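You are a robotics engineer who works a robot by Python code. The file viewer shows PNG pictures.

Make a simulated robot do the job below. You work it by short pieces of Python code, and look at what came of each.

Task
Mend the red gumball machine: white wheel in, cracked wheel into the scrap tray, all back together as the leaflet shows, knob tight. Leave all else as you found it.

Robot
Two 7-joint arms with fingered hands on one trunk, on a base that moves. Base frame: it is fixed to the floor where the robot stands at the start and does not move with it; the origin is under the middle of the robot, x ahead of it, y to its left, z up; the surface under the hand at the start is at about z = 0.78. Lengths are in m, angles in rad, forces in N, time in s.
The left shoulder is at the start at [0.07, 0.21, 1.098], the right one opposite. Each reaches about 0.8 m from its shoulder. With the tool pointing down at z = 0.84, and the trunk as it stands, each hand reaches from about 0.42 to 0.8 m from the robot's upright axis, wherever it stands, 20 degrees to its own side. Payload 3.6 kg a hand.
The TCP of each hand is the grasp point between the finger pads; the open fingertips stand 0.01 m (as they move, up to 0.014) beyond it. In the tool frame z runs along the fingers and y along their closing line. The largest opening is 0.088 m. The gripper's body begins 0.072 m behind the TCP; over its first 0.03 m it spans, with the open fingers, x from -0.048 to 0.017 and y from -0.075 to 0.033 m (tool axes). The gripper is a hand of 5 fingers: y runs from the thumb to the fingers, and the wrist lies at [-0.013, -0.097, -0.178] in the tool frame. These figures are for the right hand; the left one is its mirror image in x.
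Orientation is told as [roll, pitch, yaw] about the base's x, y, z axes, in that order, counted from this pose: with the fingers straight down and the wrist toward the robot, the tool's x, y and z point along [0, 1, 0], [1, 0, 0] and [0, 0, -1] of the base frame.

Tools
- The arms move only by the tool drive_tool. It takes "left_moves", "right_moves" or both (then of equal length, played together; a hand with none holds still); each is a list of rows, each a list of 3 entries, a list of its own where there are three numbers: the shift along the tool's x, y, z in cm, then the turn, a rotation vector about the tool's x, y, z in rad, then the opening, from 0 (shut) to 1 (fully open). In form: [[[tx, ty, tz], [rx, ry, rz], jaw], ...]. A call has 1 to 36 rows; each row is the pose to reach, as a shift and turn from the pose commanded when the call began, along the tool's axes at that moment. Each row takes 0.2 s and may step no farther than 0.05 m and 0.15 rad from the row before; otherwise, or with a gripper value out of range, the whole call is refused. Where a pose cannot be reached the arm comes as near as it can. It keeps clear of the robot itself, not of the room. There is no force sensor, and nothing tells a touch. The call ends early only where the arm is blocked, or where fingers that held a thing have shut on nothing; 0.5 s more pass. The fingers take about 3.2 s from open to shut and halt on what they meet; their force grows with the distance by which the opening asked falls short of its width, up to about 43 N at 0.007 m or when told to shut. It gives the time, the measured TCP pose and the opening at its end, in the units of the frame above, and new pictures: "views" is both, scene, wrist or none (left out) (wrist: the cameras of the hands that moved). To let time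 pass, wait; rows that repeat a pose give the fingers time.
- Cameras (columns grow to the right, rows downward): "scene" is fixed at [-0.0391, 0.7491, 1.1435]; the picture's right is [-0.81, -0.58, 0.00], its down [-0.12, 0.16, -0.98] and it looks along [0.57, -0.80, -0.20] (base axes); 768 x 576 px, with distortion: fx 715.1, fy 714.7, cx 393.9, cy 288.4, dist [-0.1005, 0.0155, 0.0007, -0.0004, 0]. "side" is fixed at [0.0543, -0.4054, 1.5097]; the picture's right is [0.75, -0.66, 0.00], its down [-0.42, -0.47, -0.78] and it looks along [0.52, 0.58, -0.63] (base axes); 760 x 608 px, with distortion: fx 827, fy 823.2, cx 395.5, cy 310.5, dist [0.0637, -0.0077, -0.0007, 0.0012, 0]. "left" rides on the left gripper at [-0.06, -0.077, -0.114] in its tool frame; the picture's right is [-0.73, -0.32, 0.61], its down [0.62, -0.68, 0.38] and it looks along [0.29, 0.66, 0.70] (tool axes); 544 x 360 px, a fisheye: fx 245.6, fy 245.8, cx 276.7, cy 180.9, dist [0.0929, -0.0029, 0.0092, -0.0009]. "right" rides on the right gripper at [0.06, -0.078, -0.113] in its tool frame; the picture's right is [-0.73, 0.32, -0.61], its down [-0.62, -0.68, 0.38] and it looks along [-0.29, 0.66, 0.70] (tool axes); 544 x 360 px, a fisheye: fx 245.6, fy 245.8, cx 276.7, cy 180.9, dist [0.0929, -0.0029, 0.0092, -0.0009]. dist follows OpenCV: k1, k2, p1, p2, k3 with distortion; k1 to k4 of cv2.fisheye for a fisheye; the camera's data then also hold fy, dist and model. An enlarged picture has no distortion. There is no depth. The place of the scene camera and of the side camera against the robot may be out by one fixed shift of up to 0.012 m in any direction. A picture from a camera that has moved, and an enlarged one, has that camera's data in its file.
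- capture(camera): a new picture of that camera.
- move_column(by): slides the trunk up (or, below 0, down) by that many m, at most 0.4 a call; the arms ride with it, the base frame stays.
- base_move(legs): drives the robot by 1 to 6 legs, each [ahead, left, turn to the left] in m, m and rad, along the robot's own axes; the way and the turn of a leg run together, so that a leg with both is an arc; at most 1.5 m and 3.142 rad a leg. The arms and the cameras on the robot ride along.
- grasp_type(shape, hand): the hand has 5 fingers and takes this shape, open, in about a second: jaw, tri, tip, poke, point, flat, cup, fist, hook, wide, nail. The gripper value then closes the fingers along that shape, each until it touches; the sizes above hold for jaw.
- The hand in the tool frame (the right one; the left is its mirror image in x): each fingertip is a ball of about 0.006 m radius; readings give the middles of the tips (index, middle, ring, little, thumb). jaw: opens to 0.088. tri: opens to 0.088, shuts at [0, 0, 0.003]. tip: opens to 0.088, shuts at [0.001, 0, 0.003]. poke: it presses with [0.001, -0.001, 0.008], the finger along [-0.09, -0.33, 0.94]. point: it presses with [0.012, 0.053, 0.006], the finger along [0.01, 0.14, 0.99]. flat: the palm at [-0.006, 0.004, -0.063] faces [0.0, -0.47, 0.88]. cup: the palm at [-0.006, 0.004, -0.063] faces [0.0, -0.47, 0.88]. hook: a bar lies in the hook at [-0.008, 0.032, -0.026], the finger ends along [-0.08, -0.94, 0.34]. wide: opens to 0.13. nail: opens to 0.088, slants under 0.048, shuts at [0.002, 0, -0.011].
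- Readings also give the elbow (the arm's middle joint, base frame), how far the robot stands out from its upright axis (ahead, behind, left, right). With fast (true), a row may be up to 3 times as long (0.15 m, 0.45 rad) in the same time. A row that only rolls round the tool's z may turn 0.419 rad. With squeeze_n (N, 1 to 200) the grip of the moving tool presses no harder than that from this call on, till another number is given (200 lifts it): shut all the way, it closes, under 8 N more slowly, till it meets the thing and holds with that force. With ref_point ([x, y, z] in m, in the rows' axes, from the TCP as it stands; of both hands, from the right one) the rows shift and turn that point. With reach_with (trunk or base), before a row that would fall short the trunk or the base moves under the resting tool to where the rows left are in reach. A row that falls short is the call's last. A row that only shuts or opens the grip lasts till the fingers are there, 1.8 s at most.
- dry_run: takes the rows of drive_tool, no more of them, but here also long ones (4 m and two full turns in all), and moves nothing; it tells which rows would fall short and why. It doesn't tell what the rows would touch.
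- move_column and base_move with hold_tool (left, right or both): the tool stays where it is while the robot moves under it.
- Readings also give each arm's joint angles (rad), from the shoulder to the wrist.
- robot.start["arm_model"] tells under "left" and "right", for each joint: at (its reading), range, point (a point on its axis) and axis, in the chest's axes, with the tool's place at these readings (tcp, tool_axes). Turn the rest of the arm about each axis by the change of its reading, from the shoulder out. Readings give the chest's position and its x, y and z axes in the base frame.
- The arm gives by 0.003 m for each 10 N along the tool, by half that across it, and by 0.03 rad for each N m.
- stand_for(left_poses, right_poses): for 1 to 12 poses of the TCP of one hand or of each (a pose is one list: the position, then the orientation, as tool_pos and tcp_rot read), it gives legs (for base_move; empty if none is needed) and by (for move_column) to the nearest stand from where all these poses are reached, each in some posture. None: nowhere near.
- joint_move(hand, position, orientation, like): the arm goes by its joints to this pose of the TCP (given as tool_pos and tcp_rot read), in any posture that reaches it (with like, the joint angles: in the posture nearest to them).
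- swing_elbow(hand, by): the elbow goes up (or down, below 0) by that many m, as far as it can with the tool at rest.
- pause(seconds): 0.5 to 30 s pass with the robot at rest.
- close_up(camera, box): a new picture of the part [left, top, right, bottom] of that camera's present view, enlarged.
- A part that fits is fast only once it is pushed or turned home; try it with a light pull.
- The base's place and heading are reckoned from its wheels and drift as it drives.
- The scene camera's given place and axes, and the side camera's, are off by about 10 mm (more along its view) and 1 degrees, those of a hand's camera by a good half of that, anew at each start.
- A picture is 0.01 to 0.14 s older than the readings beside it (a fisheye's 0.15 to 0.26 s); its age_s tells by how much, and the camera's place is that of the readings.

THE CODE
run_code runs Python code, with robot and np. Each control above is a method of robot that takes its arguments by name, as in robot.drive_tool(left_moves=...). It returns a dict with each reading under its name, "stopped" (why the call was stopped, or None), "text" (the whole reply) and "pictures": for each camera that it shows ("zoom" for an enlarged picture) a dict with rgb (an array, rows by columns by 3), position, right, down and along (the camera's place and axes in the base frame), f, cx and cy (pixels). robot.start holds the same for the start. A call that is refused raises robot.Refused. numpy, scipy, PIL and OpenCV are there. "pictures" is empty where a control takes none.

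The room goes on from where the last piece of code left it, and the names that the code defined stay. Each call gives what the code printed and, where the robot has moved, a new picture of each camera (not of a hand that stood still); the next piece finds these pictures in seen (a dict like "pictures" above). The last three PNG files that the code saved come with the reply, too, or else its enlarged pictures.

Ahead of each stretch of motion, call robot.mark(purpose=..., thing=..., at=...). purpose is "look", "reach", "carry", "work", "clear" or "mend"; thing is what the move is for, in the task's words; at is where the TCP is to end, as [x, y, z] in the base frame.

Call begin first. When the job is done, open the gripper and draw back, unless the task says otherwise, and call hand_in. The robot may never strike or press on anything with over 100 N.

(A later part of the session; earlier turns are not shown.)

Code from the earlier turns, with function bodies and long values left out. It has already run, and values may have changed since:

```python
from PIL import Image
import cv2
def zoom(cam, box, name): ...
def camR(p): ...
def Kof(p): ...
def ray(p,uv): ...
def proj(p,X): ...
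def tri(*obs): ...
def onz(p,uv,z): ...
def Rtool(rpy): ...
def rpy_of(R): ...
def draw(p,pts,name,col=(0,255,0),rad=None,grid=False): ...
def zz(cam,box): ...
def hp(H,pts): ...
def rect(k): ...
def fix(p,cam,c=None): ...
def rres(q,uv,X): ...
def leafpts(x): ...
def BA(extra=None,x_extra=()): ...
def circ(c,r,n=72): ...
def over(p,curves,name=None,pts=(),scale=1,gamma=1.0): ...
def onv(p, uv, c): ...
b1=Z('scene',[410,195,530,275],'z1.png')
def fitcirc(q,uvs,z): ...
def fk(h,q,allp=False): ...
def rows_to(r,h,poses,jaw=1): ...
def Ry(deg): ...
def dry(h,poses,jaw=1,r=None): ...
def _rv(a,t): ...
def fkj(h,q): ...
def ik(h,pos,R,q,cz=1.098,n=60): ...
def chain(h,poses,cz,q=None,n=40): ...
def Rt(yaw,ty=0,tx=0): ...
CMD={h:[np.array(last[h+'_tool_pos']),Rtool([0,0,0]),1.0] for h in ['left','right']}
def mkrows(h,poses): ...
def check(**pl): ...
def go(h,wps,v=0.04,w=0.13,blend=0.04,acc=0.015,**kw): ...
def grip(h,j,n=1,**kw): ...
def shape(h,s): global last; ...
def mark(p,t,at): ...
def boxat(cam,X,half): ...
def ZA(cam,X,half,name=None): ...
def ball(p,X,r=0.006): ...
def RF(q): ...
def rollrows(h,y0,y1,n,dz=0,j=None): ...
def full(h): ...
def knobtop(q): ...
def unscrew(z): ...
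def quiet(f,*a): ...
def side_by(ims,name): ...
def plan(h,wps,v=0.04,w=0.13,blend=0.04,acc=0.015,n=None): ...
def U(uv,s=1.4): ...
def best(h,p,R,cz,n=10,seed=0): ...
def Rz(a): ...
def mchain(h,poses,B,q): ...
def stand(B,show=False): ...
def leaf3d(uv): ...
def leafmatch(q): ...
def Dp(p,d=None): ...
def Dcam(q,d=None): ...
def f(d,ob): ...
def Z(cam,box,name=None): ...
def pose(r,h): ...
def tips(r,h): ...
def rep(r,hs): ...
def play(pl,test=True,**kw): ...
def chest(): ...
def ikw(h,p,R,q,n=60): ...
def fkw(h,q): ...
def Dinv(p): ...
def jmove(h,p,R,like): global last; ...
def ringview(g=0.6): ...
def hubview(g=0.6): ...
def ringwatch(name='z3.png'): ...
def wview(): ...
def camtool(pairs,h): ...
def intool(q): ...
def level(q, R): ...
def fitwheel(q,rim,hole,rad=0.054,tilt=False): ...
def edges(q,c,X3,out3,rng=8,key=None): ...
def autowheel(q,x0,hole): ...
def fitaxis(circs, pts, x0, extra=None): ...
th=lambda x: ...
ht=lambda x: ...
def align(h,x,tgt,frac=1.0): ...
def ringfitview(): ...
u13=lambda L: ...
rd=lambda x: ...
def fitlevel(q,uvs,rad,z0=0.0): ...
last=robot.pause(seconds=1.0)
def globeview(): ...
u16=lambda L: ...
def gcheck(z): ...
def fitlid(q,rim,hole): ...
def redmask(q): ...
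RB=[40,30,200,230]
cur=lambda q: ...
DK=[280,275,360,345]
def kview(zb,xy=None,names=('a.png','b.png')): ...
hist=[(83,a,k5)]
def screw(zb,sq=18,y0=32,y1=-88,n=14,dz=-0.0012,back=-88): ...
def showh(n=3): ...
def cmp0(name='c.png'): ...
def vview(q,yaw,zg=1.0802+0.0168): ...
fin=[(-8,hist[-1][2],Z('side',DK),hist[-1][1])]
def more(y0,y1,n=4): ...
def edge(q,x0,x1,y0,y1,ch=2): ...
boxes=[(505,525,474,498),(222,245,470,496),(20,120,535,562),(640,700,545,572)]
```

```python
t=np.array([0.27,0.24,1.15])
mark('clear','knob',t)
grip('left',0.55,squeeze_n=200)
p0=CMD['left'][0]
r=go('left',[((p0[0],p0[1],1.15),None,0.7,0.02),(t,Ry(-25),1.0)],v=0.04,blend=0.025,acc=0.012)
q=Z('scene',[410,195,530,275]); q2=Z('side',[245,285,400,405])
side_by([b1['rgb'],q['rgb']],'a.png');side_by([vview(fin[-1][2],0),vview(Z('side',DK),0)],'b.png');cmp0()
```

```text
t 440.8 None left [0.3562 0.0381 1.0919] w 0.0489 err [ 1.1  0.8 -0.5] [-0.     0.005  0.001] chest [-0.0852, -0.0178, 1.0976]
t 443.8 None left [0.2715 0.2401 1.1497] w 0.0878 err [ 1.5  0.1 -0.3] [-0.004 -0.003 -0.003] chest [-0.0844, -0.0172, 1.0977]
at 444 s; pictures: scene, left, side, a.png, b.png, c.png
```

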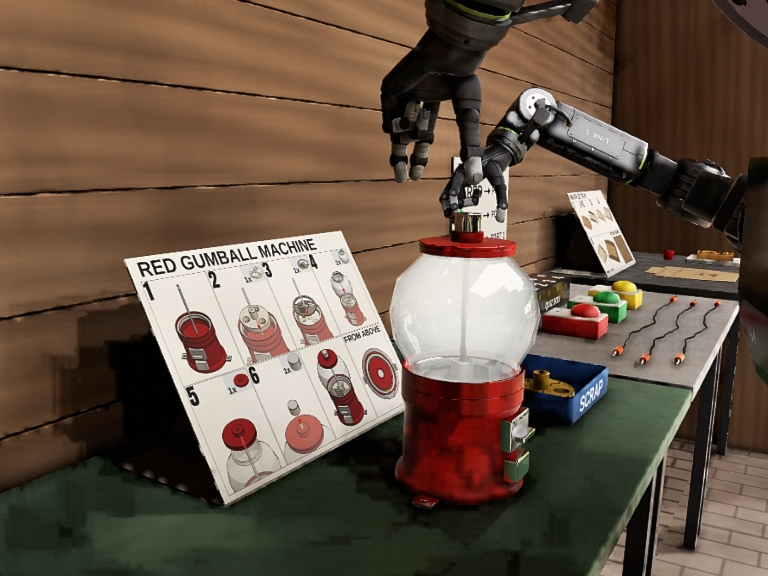

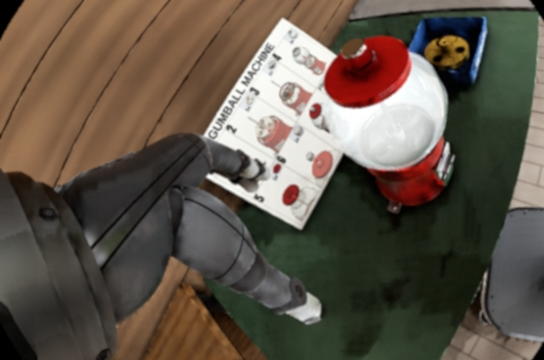

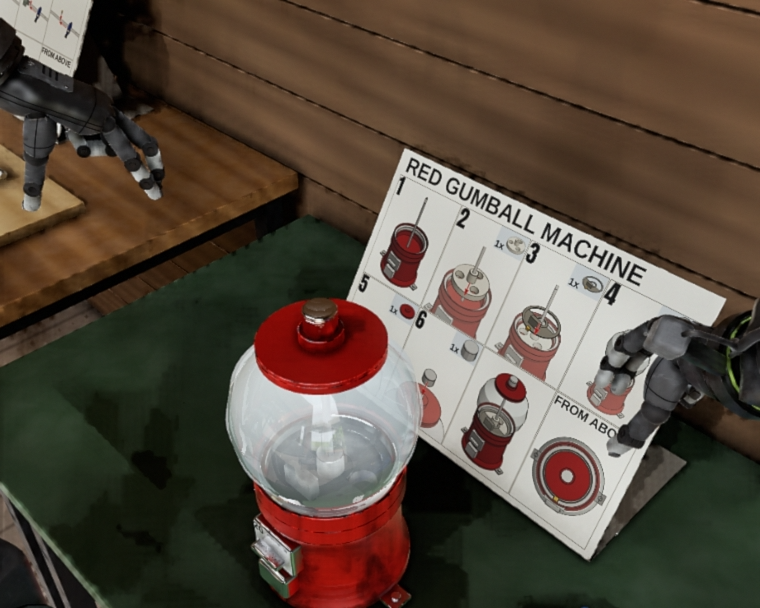

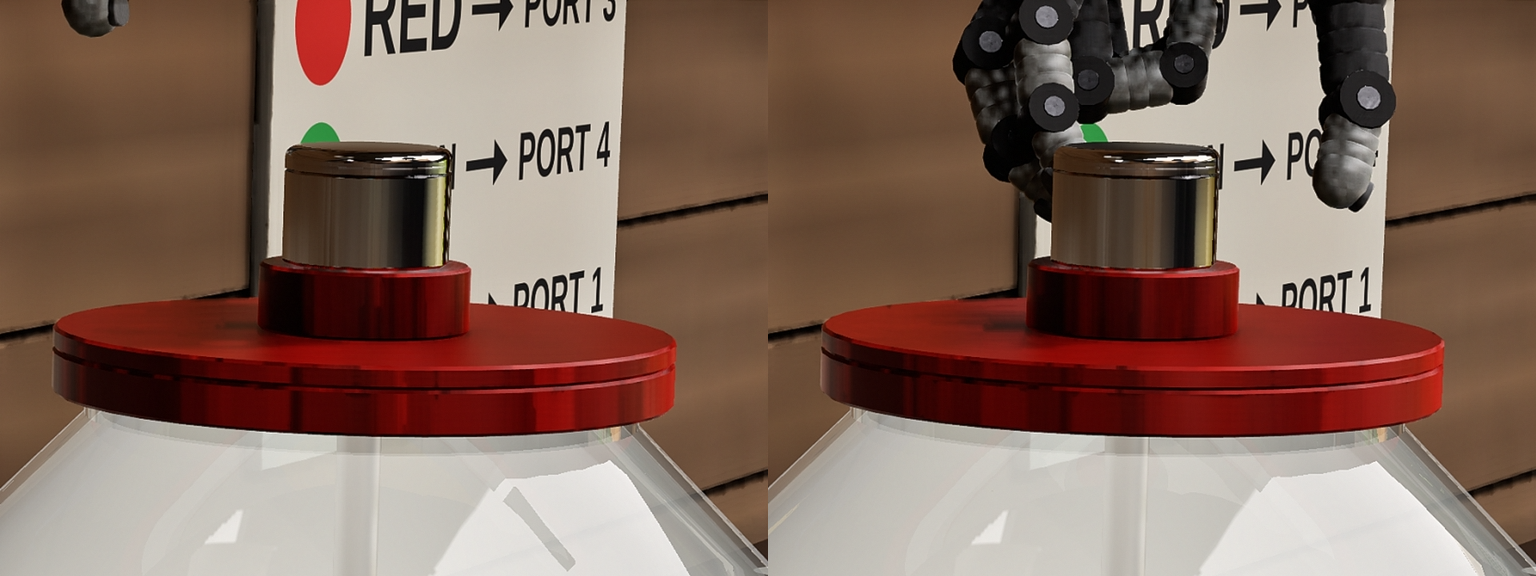

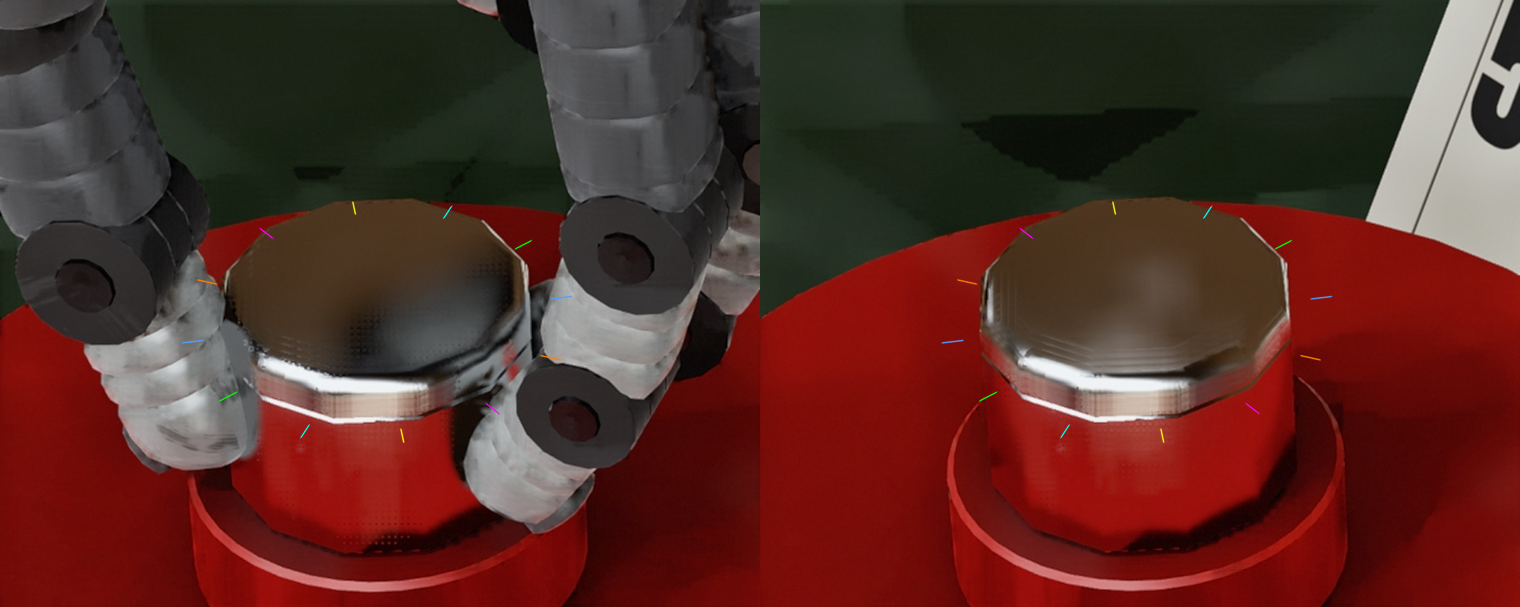

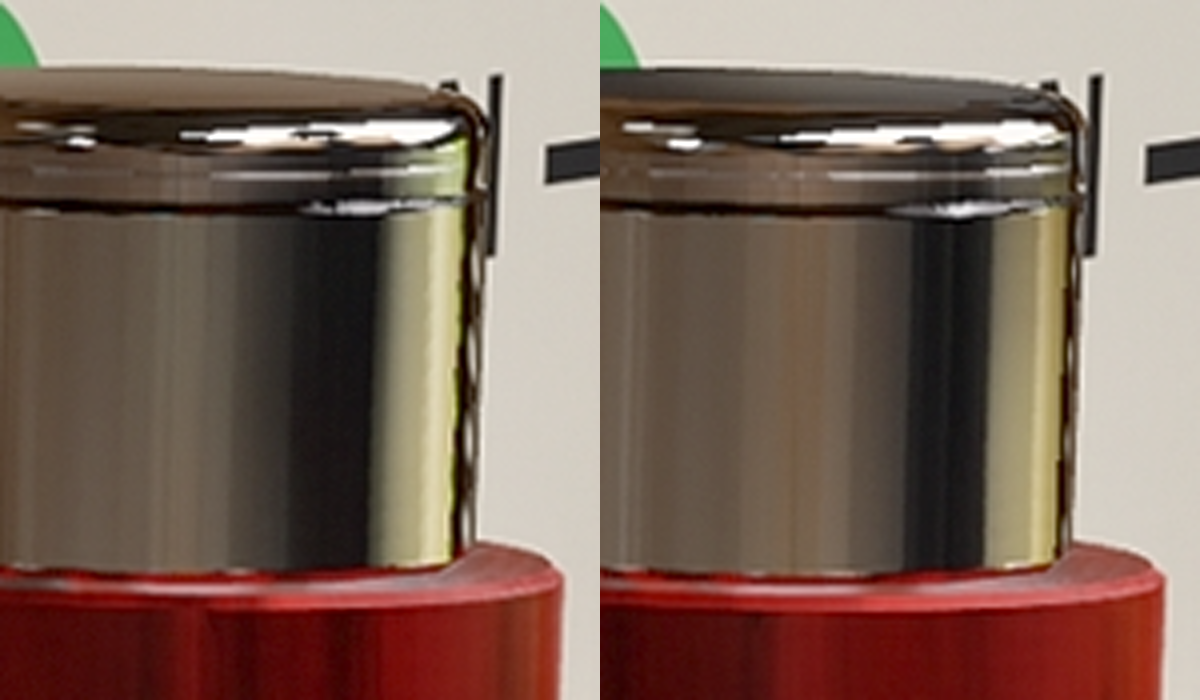

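```python
s0=robot.start['pictures']
sc=robot.capture(camera='scene')['pictures']['scene'];sd=robot.capture(camera='side')['pictures']['side']
print(s0.keys())
top=np.hstack([s0['scene']['rgb'],sc['rgb']])
if 'side' in s0:
    bot=np.hstack([s0['side']['rgb'],sd['rgb']]);bot=np.pad(bot,((0,0),(0,top.shape[1]-bot.shape[1]),(0,0)));top=np.vstack([top,bot])
Image.fromarray(top).save('a.png')
side_by([over(Z('side',[215,380,435,608]),[],gamma=0.9),over(Z('scene',[380,320,630,520]),[],gamma=0.8)],'b.png')
side_by([over(Z('left',[395,0,505,95]),[],gamma=0.7),over(Z('right',RB),[],gamma=0.9)],'c.png')
```

```text
dict_keys(['scene', 'right', 'left', 'side'])
at 444 s; pictures: a.png, b.png, c.png
```

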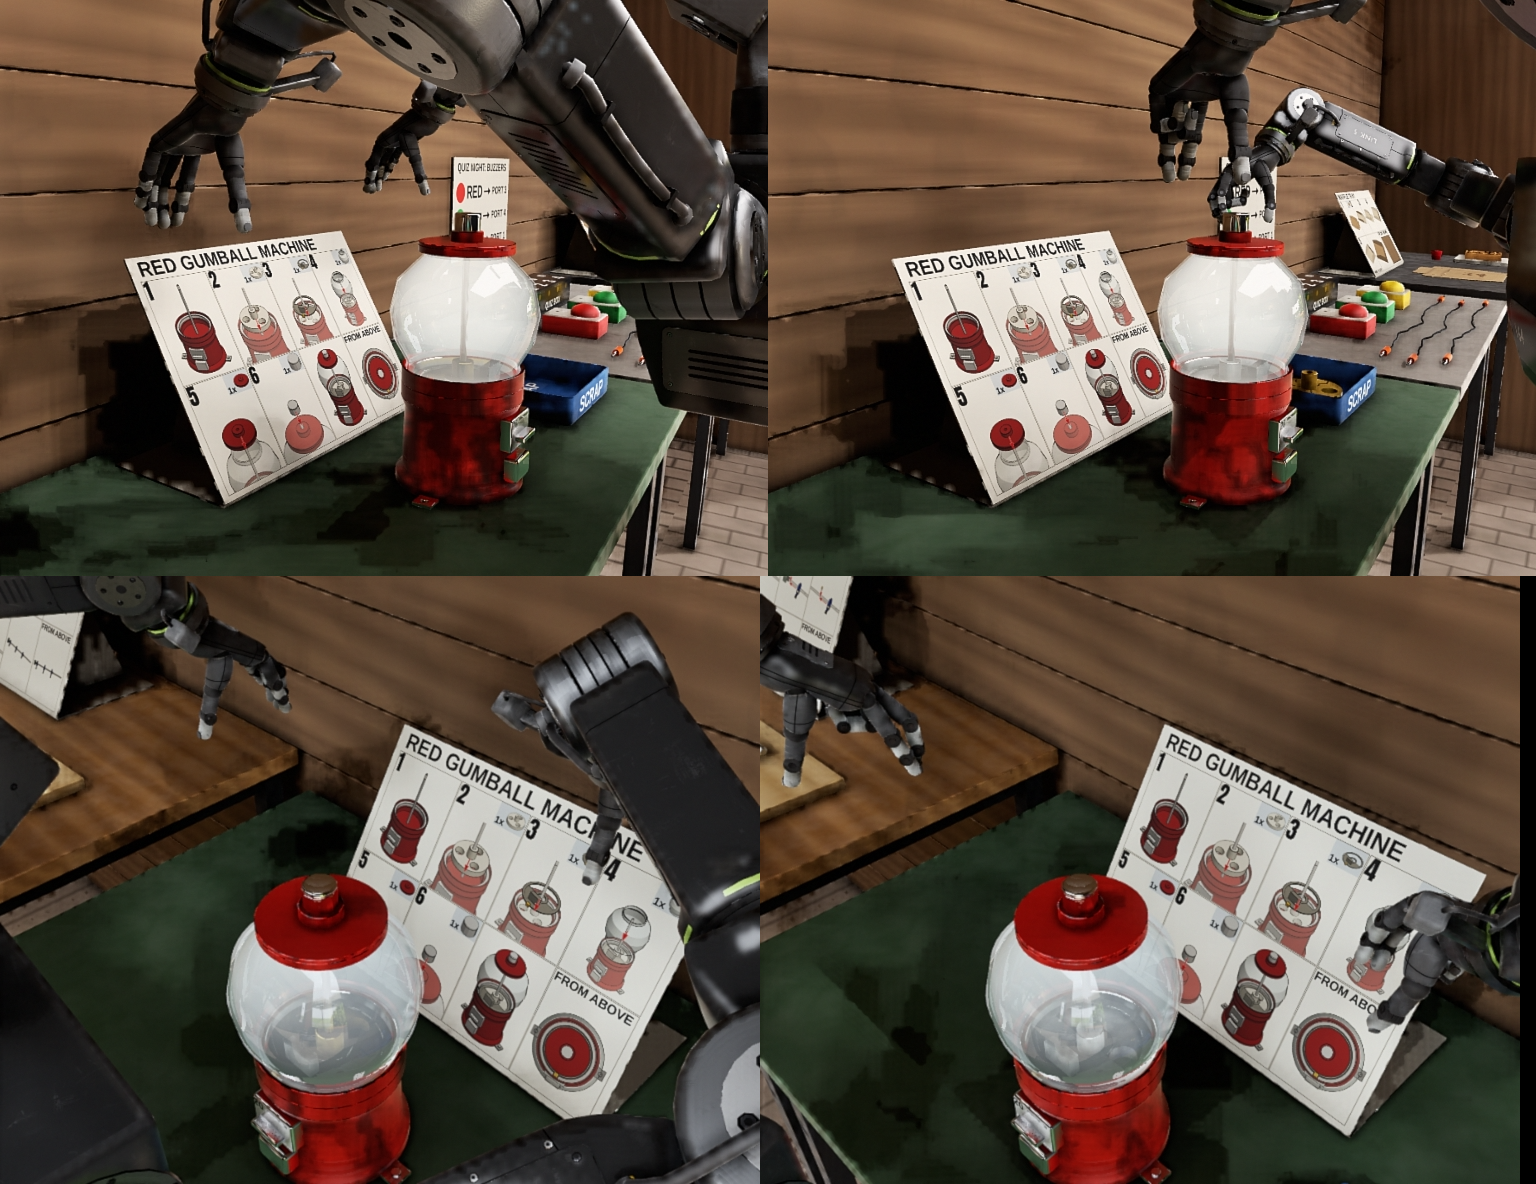

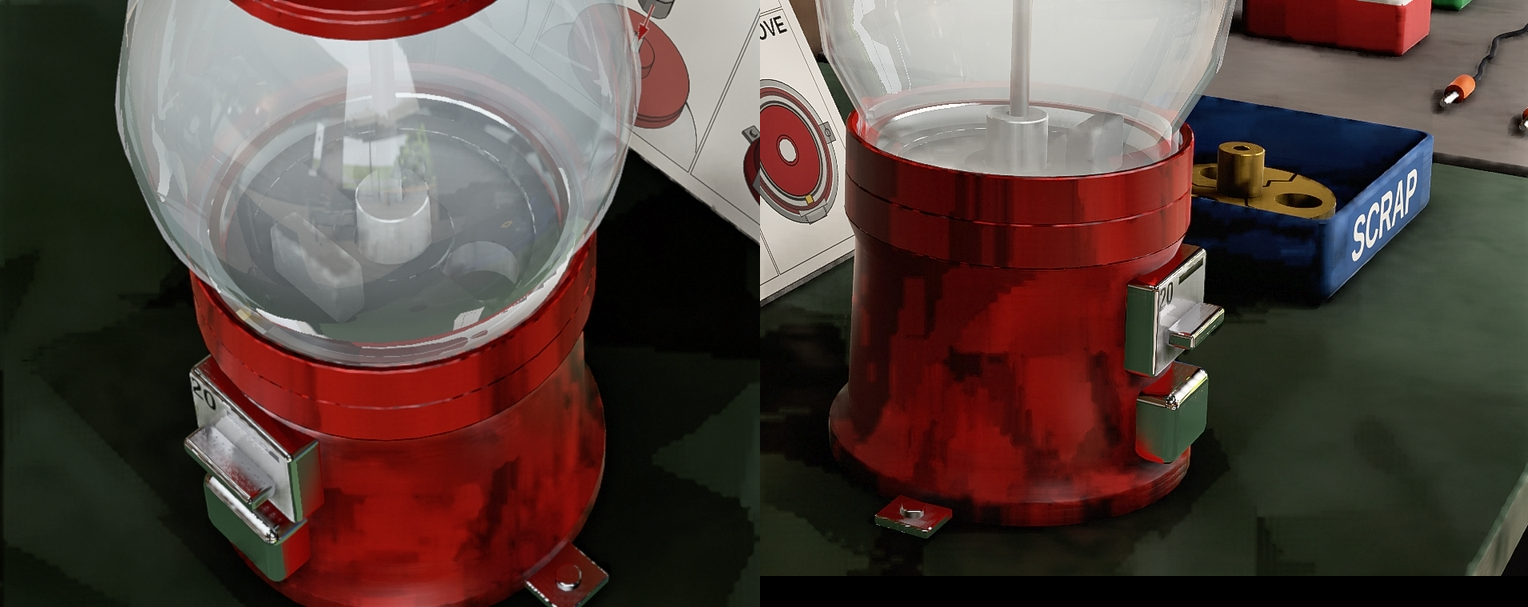

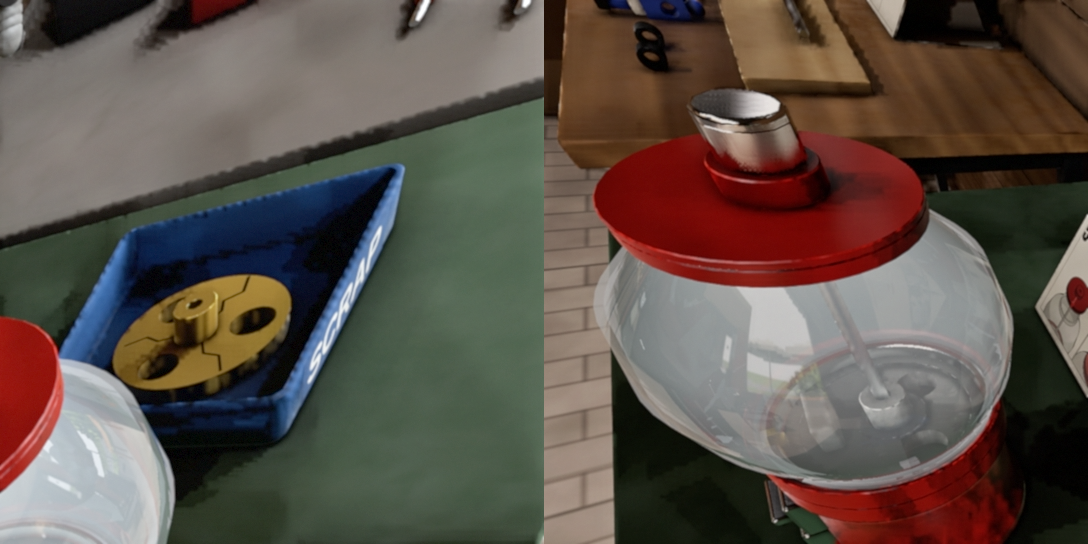

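```python
f=lambda im:cv2.resize((255*(im[345:435,505:625]/255.)**0.7).astype(np.uint8),None,fx=6,fy=6,interpolation=cv2.INTER_CUBIC)
side_by([f(s0['scene']['rgb']),f(sc['rgb'])],'a.png')
rc=robot.capture(camera='right')['pictures']['right']
g=lambda im:cv2.resize((255*(im/255.)**0.7).astype(np.uint8),None,fx=1.5,fy=1.5,interpolation=cv2.INTER_CUBIC)
side_by([g(s0['right']['rgb']),g(rc['rgb'])],'b.png')
```

```text
at 444 s; pictures: a.png, b.png
```

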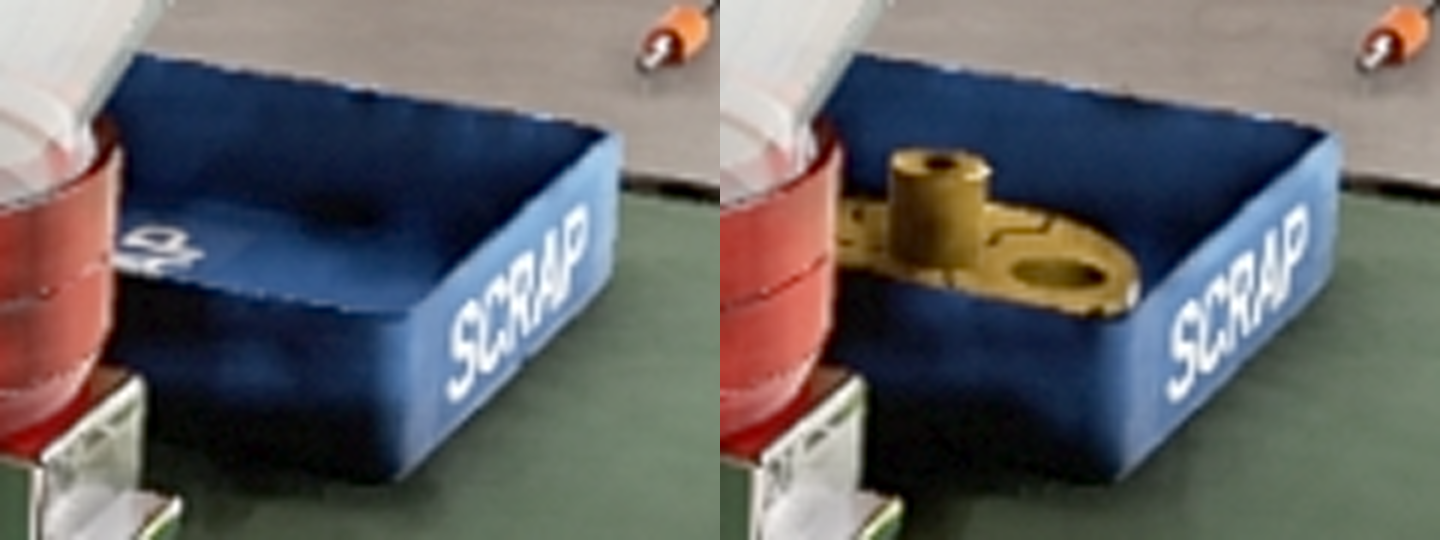

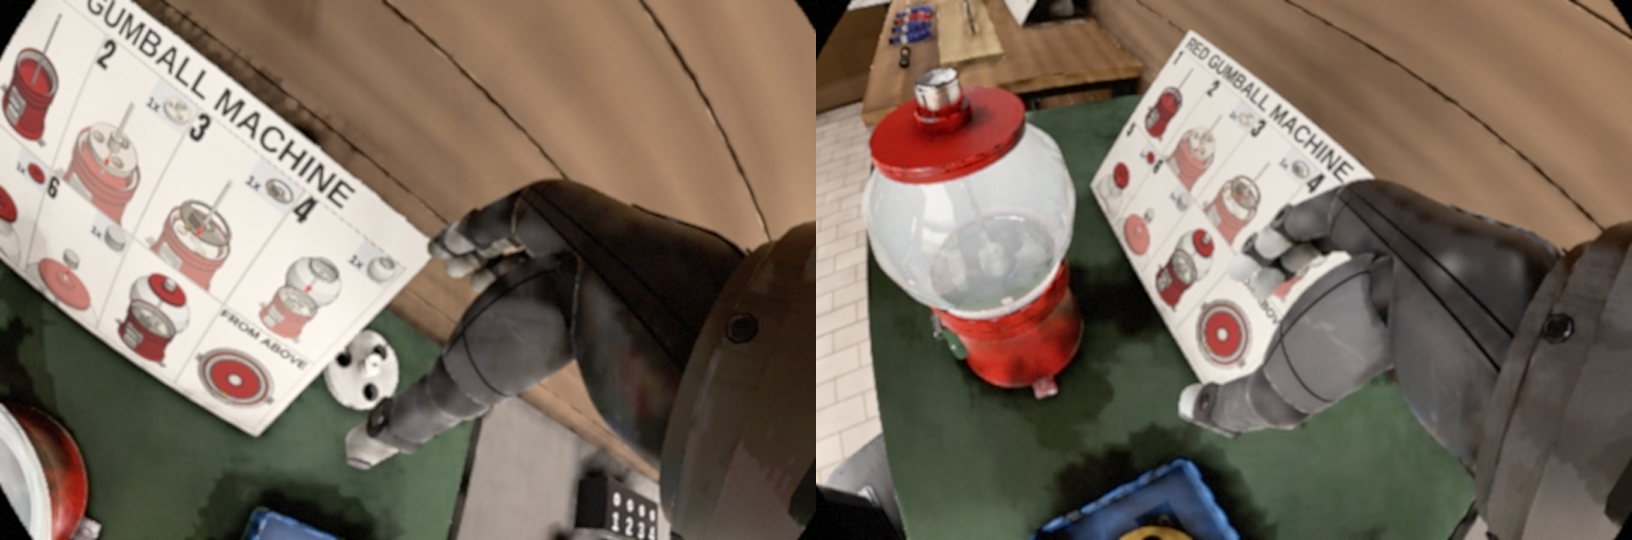

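Request:
hand_in()

```text
Handed in.
```

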